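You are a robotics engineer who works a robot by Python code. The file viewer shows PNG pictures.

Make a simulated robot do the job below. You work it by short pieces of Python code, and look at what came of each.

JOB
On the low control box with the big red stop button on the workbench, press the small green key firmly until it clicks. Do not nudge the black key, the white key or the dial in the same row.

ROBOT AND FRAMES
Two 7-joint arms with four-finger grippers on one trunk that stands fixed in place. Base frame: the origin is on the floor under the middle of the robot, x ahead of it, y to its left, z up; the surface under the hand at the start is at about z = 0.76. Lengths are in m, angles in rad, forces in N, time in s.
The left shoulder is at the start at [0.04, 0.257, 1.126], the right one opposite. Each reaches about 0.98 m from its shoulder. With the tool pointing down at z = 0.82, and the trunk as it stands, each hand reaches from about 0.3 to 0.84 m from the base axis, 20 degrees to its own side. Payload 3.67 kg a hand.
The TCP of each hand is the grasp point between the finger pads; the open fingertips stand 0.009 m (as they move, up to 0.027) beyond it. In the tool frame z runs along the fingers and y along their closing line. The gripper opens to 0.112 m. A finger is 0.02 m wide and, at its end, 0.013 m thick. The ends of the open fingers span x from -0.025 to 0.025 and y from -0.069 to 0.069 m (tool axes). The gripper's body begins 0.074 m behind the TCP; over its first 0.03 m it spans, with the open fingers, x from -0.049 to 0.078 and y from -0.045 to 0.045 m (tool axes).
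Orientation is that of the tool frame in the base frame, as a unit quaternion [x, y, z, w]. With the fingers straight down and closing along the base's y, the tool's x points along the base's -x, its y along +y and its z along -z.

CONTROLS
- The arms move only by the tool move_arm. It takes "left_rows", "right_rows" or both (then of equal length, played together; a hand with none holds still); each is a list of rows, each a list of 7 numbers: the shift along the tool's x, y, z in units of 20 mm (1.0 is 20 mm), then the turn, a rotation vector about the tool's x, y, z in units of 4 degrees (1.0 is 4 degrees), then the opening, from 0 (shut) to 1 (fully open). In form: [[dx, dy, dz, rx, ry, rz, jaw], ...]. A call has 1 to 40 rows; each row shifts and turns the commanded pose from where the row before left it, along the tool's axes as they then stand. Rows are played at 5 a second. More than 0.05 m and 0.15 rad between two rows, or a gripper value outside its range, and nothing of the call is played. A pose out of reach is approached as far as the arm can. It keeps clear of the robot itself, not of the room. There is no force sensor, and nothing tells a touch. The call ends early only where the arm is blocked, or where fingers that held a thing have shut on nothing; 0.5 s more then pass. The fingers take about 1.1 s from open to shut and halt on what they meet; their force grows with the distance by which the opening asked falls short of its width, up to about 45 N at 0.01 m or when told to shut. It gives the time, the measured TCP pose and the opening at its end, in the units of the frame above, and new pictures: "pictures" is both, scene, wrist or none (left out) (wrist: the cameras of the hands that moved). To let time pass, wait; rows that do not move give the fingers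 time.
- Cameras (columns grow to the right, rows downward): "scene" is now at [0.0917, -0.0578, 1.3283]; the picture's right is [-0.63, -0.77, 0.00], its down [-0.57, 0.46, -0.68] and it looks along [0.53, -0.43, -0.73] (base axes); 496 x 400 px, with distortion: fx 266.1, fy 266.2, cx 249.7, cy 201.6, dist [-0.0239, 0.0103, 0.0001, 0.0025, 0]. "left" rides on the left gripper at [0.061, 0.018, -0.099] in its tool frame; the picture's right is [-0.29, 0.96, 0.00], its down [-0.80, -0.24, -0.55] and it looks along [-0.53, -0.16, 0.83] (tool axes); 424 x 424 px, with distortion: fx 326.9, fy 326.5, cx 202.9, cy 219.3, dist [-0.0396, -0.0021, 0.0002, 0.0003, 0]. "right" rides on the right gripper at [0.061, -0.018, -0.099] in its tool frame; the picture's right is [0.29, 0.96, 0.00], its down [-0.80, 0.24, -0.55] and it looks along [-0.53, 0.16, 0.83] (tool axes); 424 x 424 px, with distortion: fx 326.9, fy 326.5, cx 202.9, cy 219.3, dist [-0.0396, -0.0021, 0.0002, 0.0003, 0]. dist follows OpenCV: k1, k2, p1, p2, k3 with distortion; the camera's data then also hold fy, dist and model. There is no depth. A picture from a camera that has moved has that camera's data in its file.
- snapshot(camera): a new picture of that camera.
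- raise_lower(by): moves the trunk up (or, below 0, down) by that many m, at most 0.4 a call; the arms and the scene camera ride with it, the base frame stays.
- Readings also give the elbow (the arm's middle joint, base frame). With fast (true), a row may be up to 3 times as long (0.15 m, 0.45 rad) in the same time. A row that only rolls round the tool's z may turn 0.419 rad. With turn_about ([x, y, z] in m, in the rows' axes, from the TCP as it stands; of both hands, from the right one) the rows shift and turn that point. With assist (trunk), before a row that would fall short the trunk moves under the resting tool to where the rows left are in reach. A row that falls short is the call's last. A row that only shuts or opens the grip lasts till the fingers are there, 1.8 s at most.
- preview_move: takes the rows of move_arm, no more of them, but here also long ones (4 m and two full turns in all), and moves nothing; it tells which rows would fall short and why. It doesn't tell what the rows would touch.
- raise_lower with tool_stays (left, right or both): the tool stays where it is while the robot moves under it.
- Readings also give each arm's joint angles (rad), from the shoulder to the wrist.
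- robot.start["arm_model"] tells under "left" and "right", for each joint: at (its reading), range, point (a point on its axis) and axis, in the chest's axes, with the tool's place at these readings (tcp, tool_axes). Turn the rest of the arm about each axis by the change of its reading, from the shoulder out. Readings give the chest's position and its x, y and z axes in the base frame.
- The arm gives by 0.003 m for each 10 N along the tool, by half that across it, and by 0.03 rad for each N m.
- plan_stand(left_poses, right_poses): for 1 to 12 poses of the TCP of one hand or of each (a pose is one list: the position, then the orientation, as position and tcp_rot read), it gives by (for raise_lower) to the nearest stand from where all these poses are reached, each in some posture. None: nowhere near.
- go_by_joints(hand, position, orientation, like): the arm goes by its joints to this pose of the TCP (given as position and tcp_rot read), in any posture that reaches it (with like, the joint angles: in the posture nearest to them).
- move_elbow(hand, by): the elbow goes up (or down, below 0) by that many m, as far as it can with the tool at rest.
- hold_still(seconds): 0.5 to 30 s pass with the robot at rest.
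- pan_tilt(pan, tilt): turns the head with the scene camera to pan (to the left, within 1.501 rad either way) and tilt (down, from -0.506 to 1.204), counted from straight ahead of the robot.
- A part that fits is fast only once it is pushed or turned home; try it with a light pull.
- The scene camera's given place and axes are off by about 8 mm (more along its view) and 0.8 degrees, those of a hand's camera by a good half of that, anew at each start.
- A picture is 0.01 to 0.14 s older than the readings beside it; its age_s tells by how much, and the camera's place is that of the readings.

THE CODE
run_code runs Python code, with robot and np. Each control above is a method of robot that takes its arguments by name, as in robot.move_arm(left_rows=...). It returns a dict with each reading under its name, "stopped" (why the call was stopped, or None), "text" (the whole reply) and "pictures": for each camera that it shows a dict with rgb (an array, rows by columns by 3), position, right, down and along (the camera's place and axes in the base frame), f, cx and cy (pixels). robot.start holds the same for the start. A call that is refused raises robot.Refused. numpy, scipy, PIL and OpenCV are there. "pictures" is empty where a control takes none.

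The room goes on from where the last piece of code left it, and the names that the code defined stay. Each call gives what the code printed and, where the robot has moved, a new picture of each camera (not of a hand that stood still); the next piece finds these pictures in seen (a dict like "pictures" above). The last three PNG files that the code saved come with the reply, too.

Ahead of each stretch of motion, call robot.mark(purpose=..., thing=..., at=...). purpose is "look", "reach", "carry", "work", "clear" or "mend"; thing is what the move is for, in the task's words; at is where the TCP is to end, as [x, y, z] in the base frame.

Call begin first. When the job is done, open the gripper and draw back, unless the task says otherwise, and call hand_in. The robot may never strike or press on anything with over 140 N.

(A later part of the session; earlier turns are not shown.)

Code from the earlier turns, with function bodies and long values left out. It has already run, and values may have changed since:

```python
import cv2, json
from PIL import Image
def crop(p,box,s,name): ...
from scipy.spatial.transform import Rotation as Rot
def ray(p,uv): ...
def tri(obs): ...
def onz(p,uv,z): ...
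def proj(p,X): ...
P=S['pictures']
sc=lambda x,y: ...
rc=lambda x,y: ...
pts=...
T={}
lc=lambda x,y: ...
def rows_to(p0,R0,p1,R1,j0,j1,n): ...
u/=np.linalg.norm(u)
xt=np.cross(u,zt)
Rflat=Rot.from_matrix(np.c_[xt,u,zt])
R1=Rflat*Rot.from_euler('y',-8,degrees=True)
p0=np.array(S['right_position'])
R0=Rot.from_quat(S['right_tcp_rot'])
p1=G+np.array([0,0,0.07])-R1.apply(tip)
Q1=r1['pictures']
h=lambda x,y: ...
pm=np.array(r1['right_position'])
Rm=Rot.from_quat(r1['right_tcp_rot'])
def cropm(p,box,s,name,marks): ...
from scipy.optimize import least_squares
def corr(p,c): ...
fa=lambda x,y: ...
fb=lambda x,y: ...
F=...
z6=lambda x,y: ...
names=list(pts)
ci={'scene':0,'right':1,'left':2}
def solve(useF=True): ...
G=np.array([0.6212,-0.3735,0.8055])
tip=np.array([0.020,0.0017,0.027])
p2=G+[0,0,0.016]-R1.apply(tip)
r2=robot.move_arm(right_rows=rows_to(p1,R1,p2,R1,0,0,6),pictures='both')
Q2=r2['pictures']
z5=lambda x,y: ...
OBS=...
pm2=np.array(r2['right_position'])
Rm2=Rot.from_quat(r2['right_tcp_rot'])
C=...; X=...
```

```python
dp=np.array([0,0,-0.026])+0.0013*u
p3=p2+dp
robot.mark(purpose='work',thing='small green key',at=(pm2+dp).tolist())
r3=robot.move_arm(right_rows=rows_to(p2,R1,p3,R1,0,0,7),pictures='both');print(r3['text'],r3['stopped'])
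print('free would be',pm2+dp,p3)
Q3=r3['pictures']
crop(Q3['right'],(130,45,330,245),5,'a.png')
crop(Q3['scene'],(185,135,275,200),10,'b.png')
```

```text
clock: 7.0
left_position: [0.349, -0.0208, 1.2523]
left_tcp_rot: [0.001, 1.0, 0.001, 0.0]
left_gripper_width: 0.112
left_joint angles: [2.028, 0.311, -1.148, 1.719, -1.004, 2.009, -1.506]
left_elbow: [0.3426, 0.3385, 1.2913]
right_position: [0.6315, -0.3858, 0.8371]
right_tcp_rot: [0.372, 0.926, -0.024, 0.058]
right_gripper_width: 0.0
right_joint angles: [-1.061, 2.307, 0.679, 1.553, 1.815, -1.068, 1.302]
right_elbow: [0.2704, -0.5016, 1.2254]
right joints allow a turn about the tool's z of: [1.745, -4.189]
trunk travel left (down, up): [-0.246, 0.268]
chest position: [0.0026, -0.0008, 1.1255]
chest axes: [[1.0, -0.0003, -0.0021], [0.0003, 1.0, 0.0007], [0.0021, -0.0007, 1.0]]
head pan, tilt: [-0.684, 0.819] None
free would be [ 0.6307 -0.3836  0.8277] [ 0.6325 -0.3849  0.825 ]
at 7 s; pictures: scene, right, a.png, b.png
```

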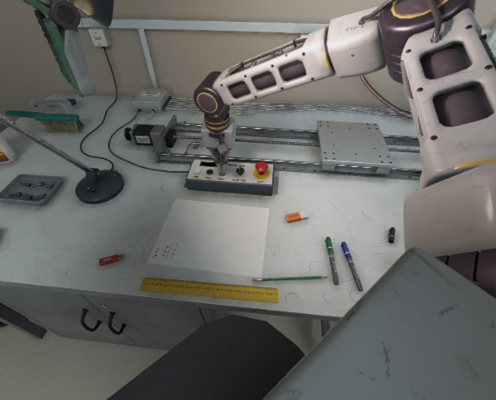

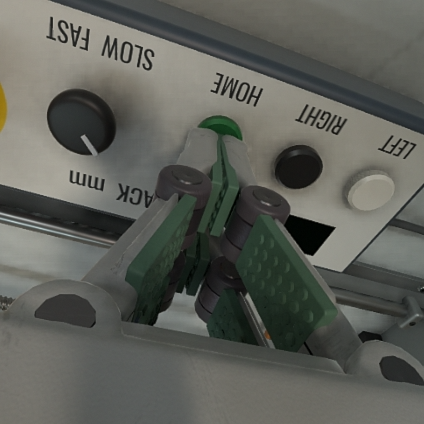

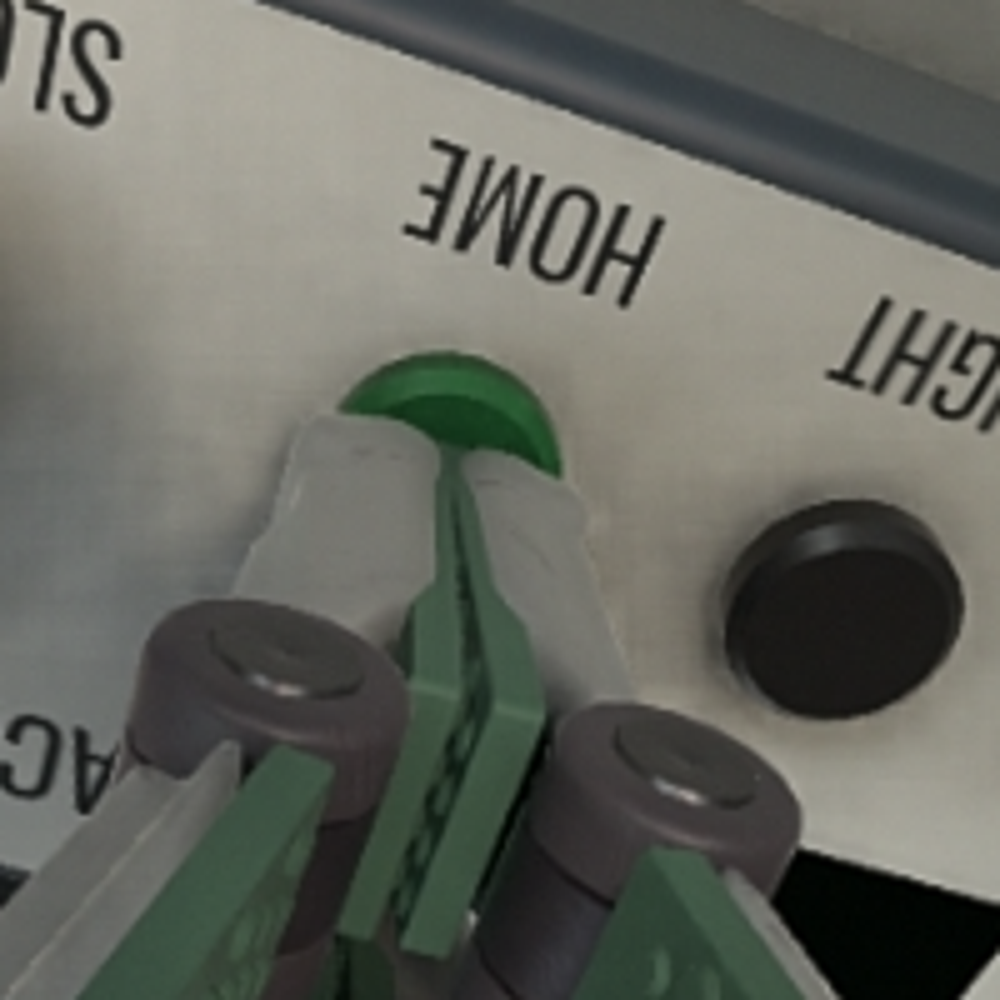

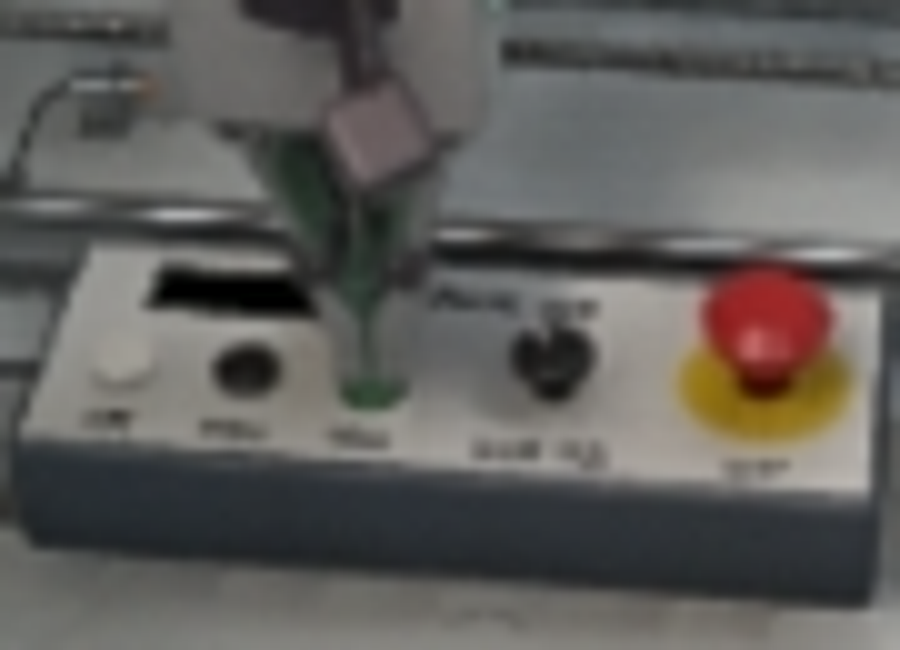

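```python
s=robot.snapshot(camera='right');Q4=s['pictures'];print(s['text'])
def rect(p,z,c,half=0.05,res=0.0001):
    n=int(2*half/res);a=(np.arange(n)-n/2)*res
    A,B=np.meshgrid(a,a[:int(n*.7)])
    W=np.array([c[0],c[1],z])+A[...,None]*u+(-B[...,None])*xt
    v=W.reshape(-1,3)-p['position'];cc=np.c_[v@p['right'],v@p['down'],v@p['along']]
    K=np.array([[p['f'],0,p['cx']],[0,p['fy'],p['cy']],[0,0,1]])
    uv=cv2.projectPoints(cc,np.zeros(3),np.zeros(3),K,np.array(p['dist']))[0].reshape(*A.shape,2).astype(np.float32)
    return cv2.remap(p['rgb'],uv[...,0],uv[...,1],cv2.INTER_CUBIC)
cen=X['green']+0.018*u
ims=[rect(corr(q['right'],C[1]),0.8045,cen,half=0.04) for q in(Q1,Q2,Q4)]
Image.fromarray(np.vstack(ims)).save('a.png')
for im in ims:
    g=im.astype(float)
    col=g[:,210:230].mean(1);gm=col[:,0];colb=g[:,595:615].mean(1)[:,0]
    txt=g[20:140,110:330,0];w=np.clip(np.median(txt)-txt-25,0,None).sum(1);print('text row',(w*np.arange(20,140)).sum()/w.sum(),end=' ')
    txt=g[20:140,490:720,0];w=np.clip(np.median(txt)-txt-25,0,None).sum(1);print('text2 row',(w*np.arange(20,140)).sum()/w.sum(),end=' ')
    print('green edge',200+np.argmin(np.diff(gm[200:380])),'black edge',200+np.argmin(np.diff(colb[200:380])))
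    print(col[270:370:4,1].round());print(colb[270:370:4].round())
```

```text
taken
text row 49.697928701105795 text2 row 61.68462906769907 green edge 302 black edge 308
[142. 137. 133. 129. 126. 125. 126. 122.  98.  75.  77.  86.  91.  93.
  94.  95.  93.  91.  91.  91.  91.  90.  91.  91.  92.]
[141. 138. 137. 134. 131. 127. 125. 126. 125. 108.  74.  48.  41.  38.
  35.  35.  36.  36.  34.  29.  26.  26.  27.  27.  27.]
text row 55.06565562469724 text2 row 89.25028058361391 green edge 305 black edge 216
[147. 147. 143. 139. 136. 131. 127. 127. 126.  99.  76.  79.  83.  89.
  94.  97.  96.  97.  94.  84.  78.  78.  77.  78.  79.]
[143. 141. 138. 136. 132. 128. 125. 122. 120. 121. 106.  68.  46.  43.
  44.  43.  42.  42.  42.  44.  42.  38.  30.  25.  26.]
text row 61.829267328298606 text2 row 88.51742031134174 green edge 290 black edge 210
[130. 128. 127. 128. 134. 103.  60.  64.  71.  81.  85.  86.  86.  87.
  77.  57.  55.  56.  56.  55.  54.  52.  50.  48.  46.]
[124. 122. 120. 118. 115. 111. 108. 106. 106.  77.  40.  38.  39.  37.
  38.  39.  39.  40.  42.  41.  37.  30.  23.  22.  23.]
at 7 s; pictures: a.png
```

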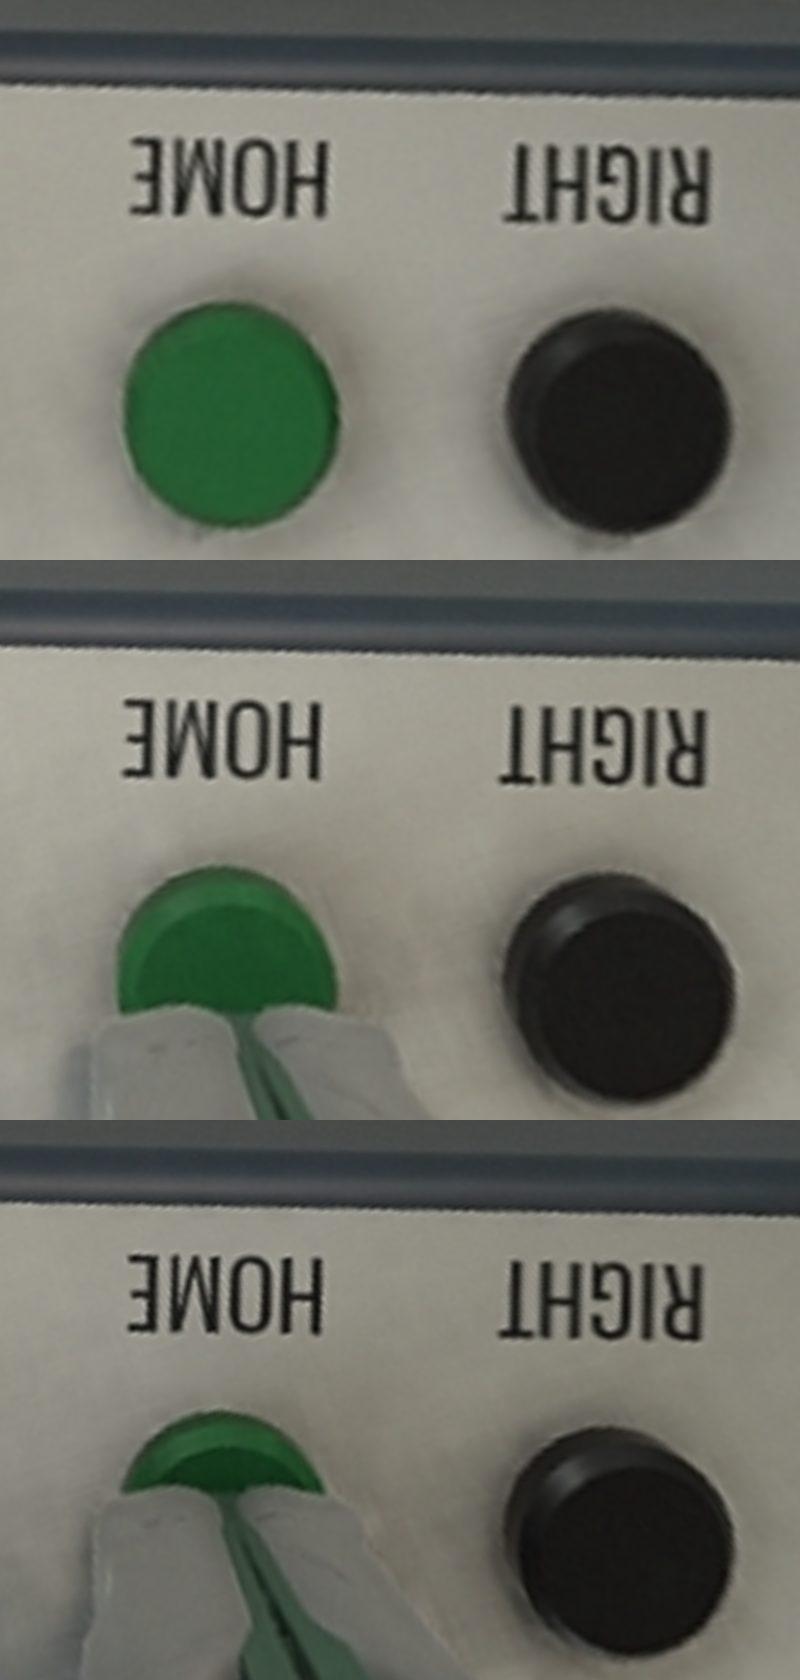

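```python
p4=p3+[0,0,-0.003]
robot.mark(purpose='work',thing='small green key',at=[0.6315,-0.3858,0.836])
r4=robot.move_arm(right_rows=rows_to(p3,R1,p4,R1,0,0,2),pictures='both');print(r4['text'],r4['stopped'])
Q5=r4['pictures']
ims=[rect(corr(q['right'],C[1]),0.8045,cen,half=0.04) for q in(Q4,Q5)]
Image.fromarray(np.vstack(ims)).save('a.png')
for im in ims:
    g=im.astype(float)
    print(g[270:370:4,210:230,1].mean(1).round());print(g[270:370:4,595:615,0].mean(1).round())
```

```text
clock: 7.6
left_position: [0.3486, -0.0206, 1.2525]
left_tcp_rot: [0.001, 1.0, 0.001, 0.0]
left_gripper_width: 0.112
left_joint angles: [2.028, 0.311, -1.148, 1.719, -1.004, 2.009, -1.508]
left_elbow: [0.3426, 0.3385, 1.2913]
right_position: [0.6316, -0.3858, 0.8369]
right_tcp_rot: [0.371, 0.927, -0.024, 0.058]
right_gripper_width: 0.0
right_joint angles: [-1.065, 2.309, 0.681, 1.546, 1.82, -1.07, 1.295]
right_elbow: [0.2731, -0.5034, 1.2259]
right joints allow a turn about the tool's z of: [1.745, -4.189]
trunk travel left (down, up): [-0.246, 0.268]
chest position: [0.0005, -0.0003, 1.1254]
chest axes: [[1.0, -0.0002, -0.0013], [0.0002, 1.0, 0.0005], [0.0013, -0.0005, 1.0]]
head pan, tilt: [-0.684, 0.819] None
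[130. 128. 127. 128. 134. 103.  60.  64.  71.  81.  85.  86.  86.  87.
  77.  57.  55.  56.  56.  55.  54.  52.  50.  48.  46.]
[124. 122. 120. 118. 115. 111. 108. 106. 106.  77.  40.  38.  39.  37.
  38.  39.  39.  40.  42.  41.  37.  30.  23.  22.  23.]
[148. 145. 143. 143. 151. 126.  70.  71.  79.  90.  95.  95.  96.  98.
  85.  64.  62.  63.  63.  62.  61.  60.  58.  56.  52.]
[140. 136. 134. 132. 128. 124. 120. 117. 118.  93.  48.  42.  43.  43.
  43.  45.  45.  46.  48.  50.  49.  42.  29.  25.  26.]
at 8 s; pictures: scene, a.png
```

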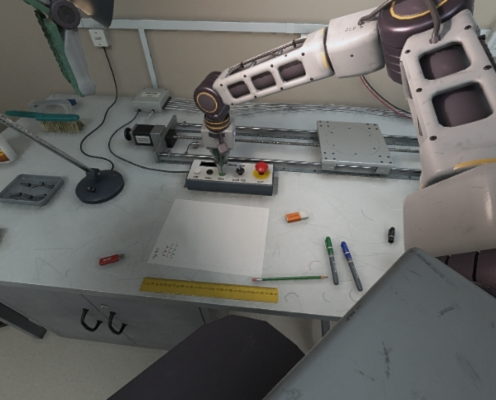

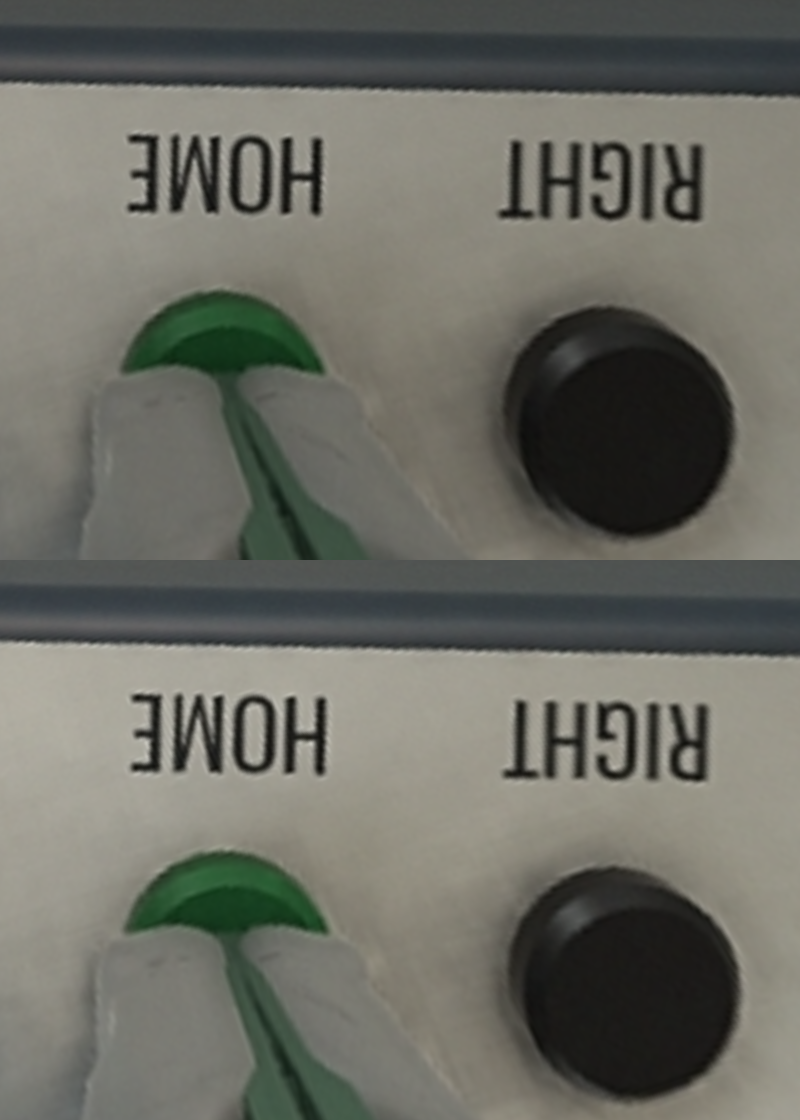

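```python
p5=p4+[0,0,0.16]
rows=rows_to(p4,R1,p5,R1,0,0,11)
for r,j in zip(rows,[0,0,0,0,0,.17,.34,.51,.68,.85,1]): r[6]=j
robot.mark(purpose='clear',thing='small green key',at=p5.tolist())
r5=robot.move_arm(right_rows=rows,pictures='both');print(r5['text'],r5['stopped'])
Q6=r5['pictures']
crop(Q6['right'],(0,0,424,424),2,'a.png')
crop(Q6['scene'],(175,140,295,210),8,'b.png')
```

```text
clock: 10.3
left_position: [0.3524, -0.0203, 1.2518]
left_tcp_rot: [0.001, 1.0, 0.001, -0.001]
left_gripper_width: 0.112
left_joint angles: [2.03, 0.311, -1.147, 1.721, -1.0, 2.009, -1.504]
left_elbow: [0.343, 0.3353, 1.2896]
right_position: [0.6315, -0.3856, 0.9839]
right_tcp_rot: [0.371, 0.926, -0.026, 0.064]
right_gripper_width: 0.1122
right_joint angles: [-0.822, 2.285, 0.721, 1.566, 1.908, -1.311, 1.248]
right_elbow: [0.2369, -0.5072, 1.2752]
right joints allow a turn about the tool's z of: [1.92, -4.189]
trunk travel left (down, up): [-0.246, 0.268]
chest position: [0.0059, -0.0011, 1.1245]
chest axes: [[1.0, 0.0, -0.0045], [0.0, 1.0, 0.0016], [0.0045, -0.0016, 1.0]]
head pan, tilt: [-0.684, 0.819] None
at 10 s; pictures: scene, right, a.png, b.png
```

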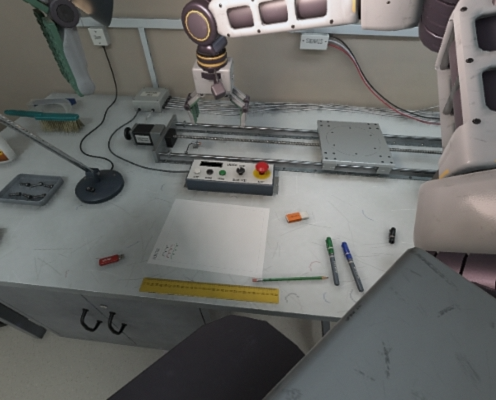

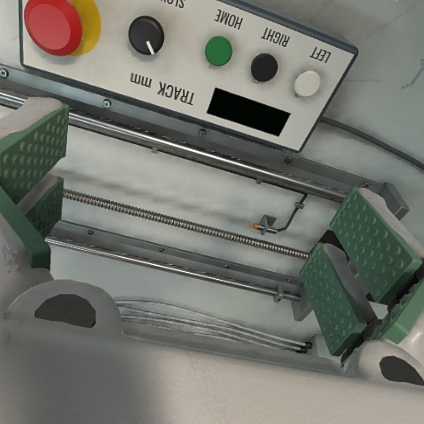

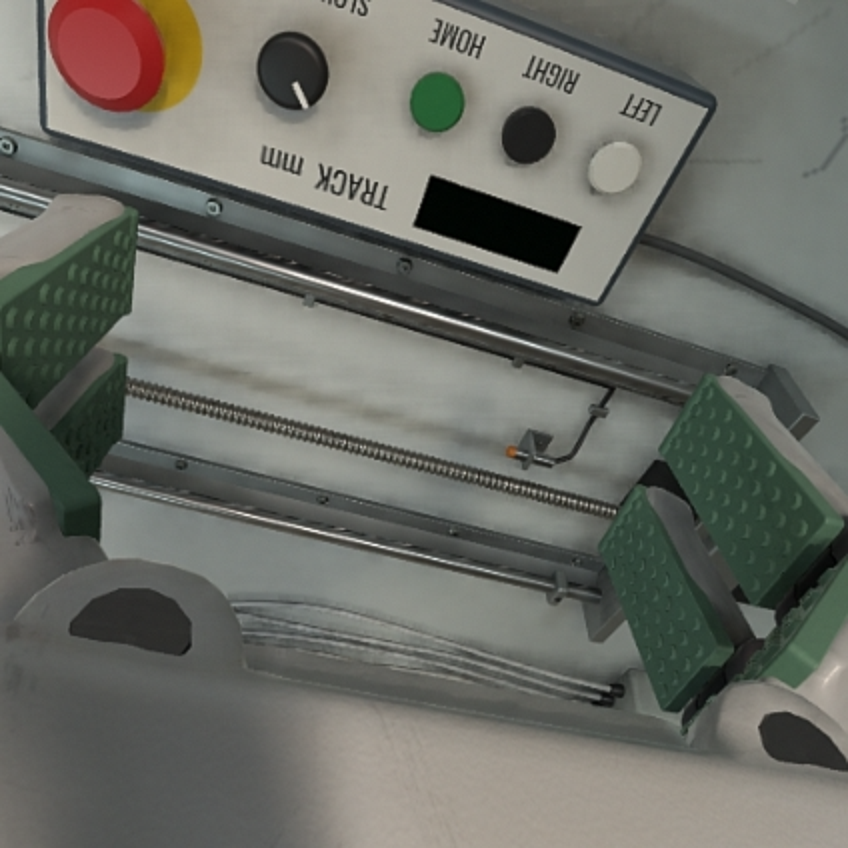

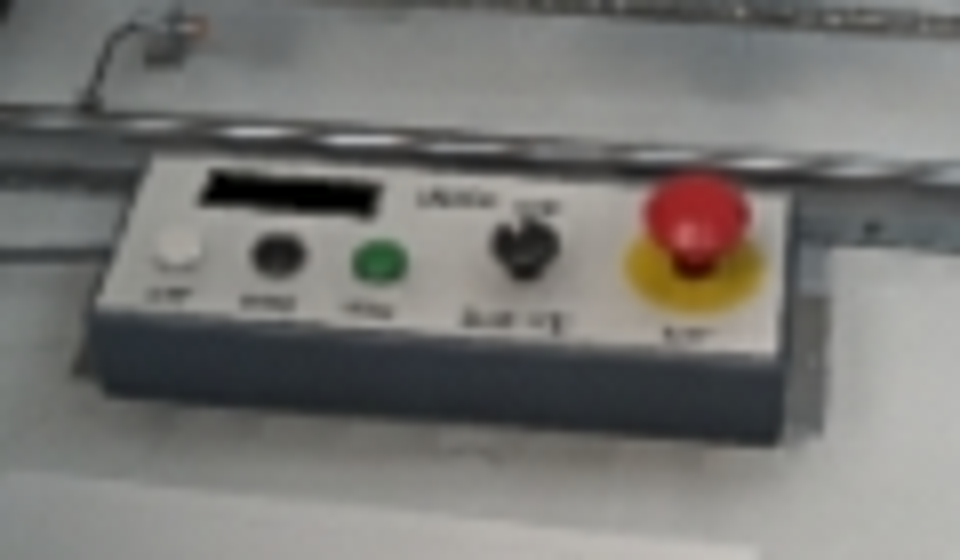

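Request:
hand_in()

```text
Handed in.
```

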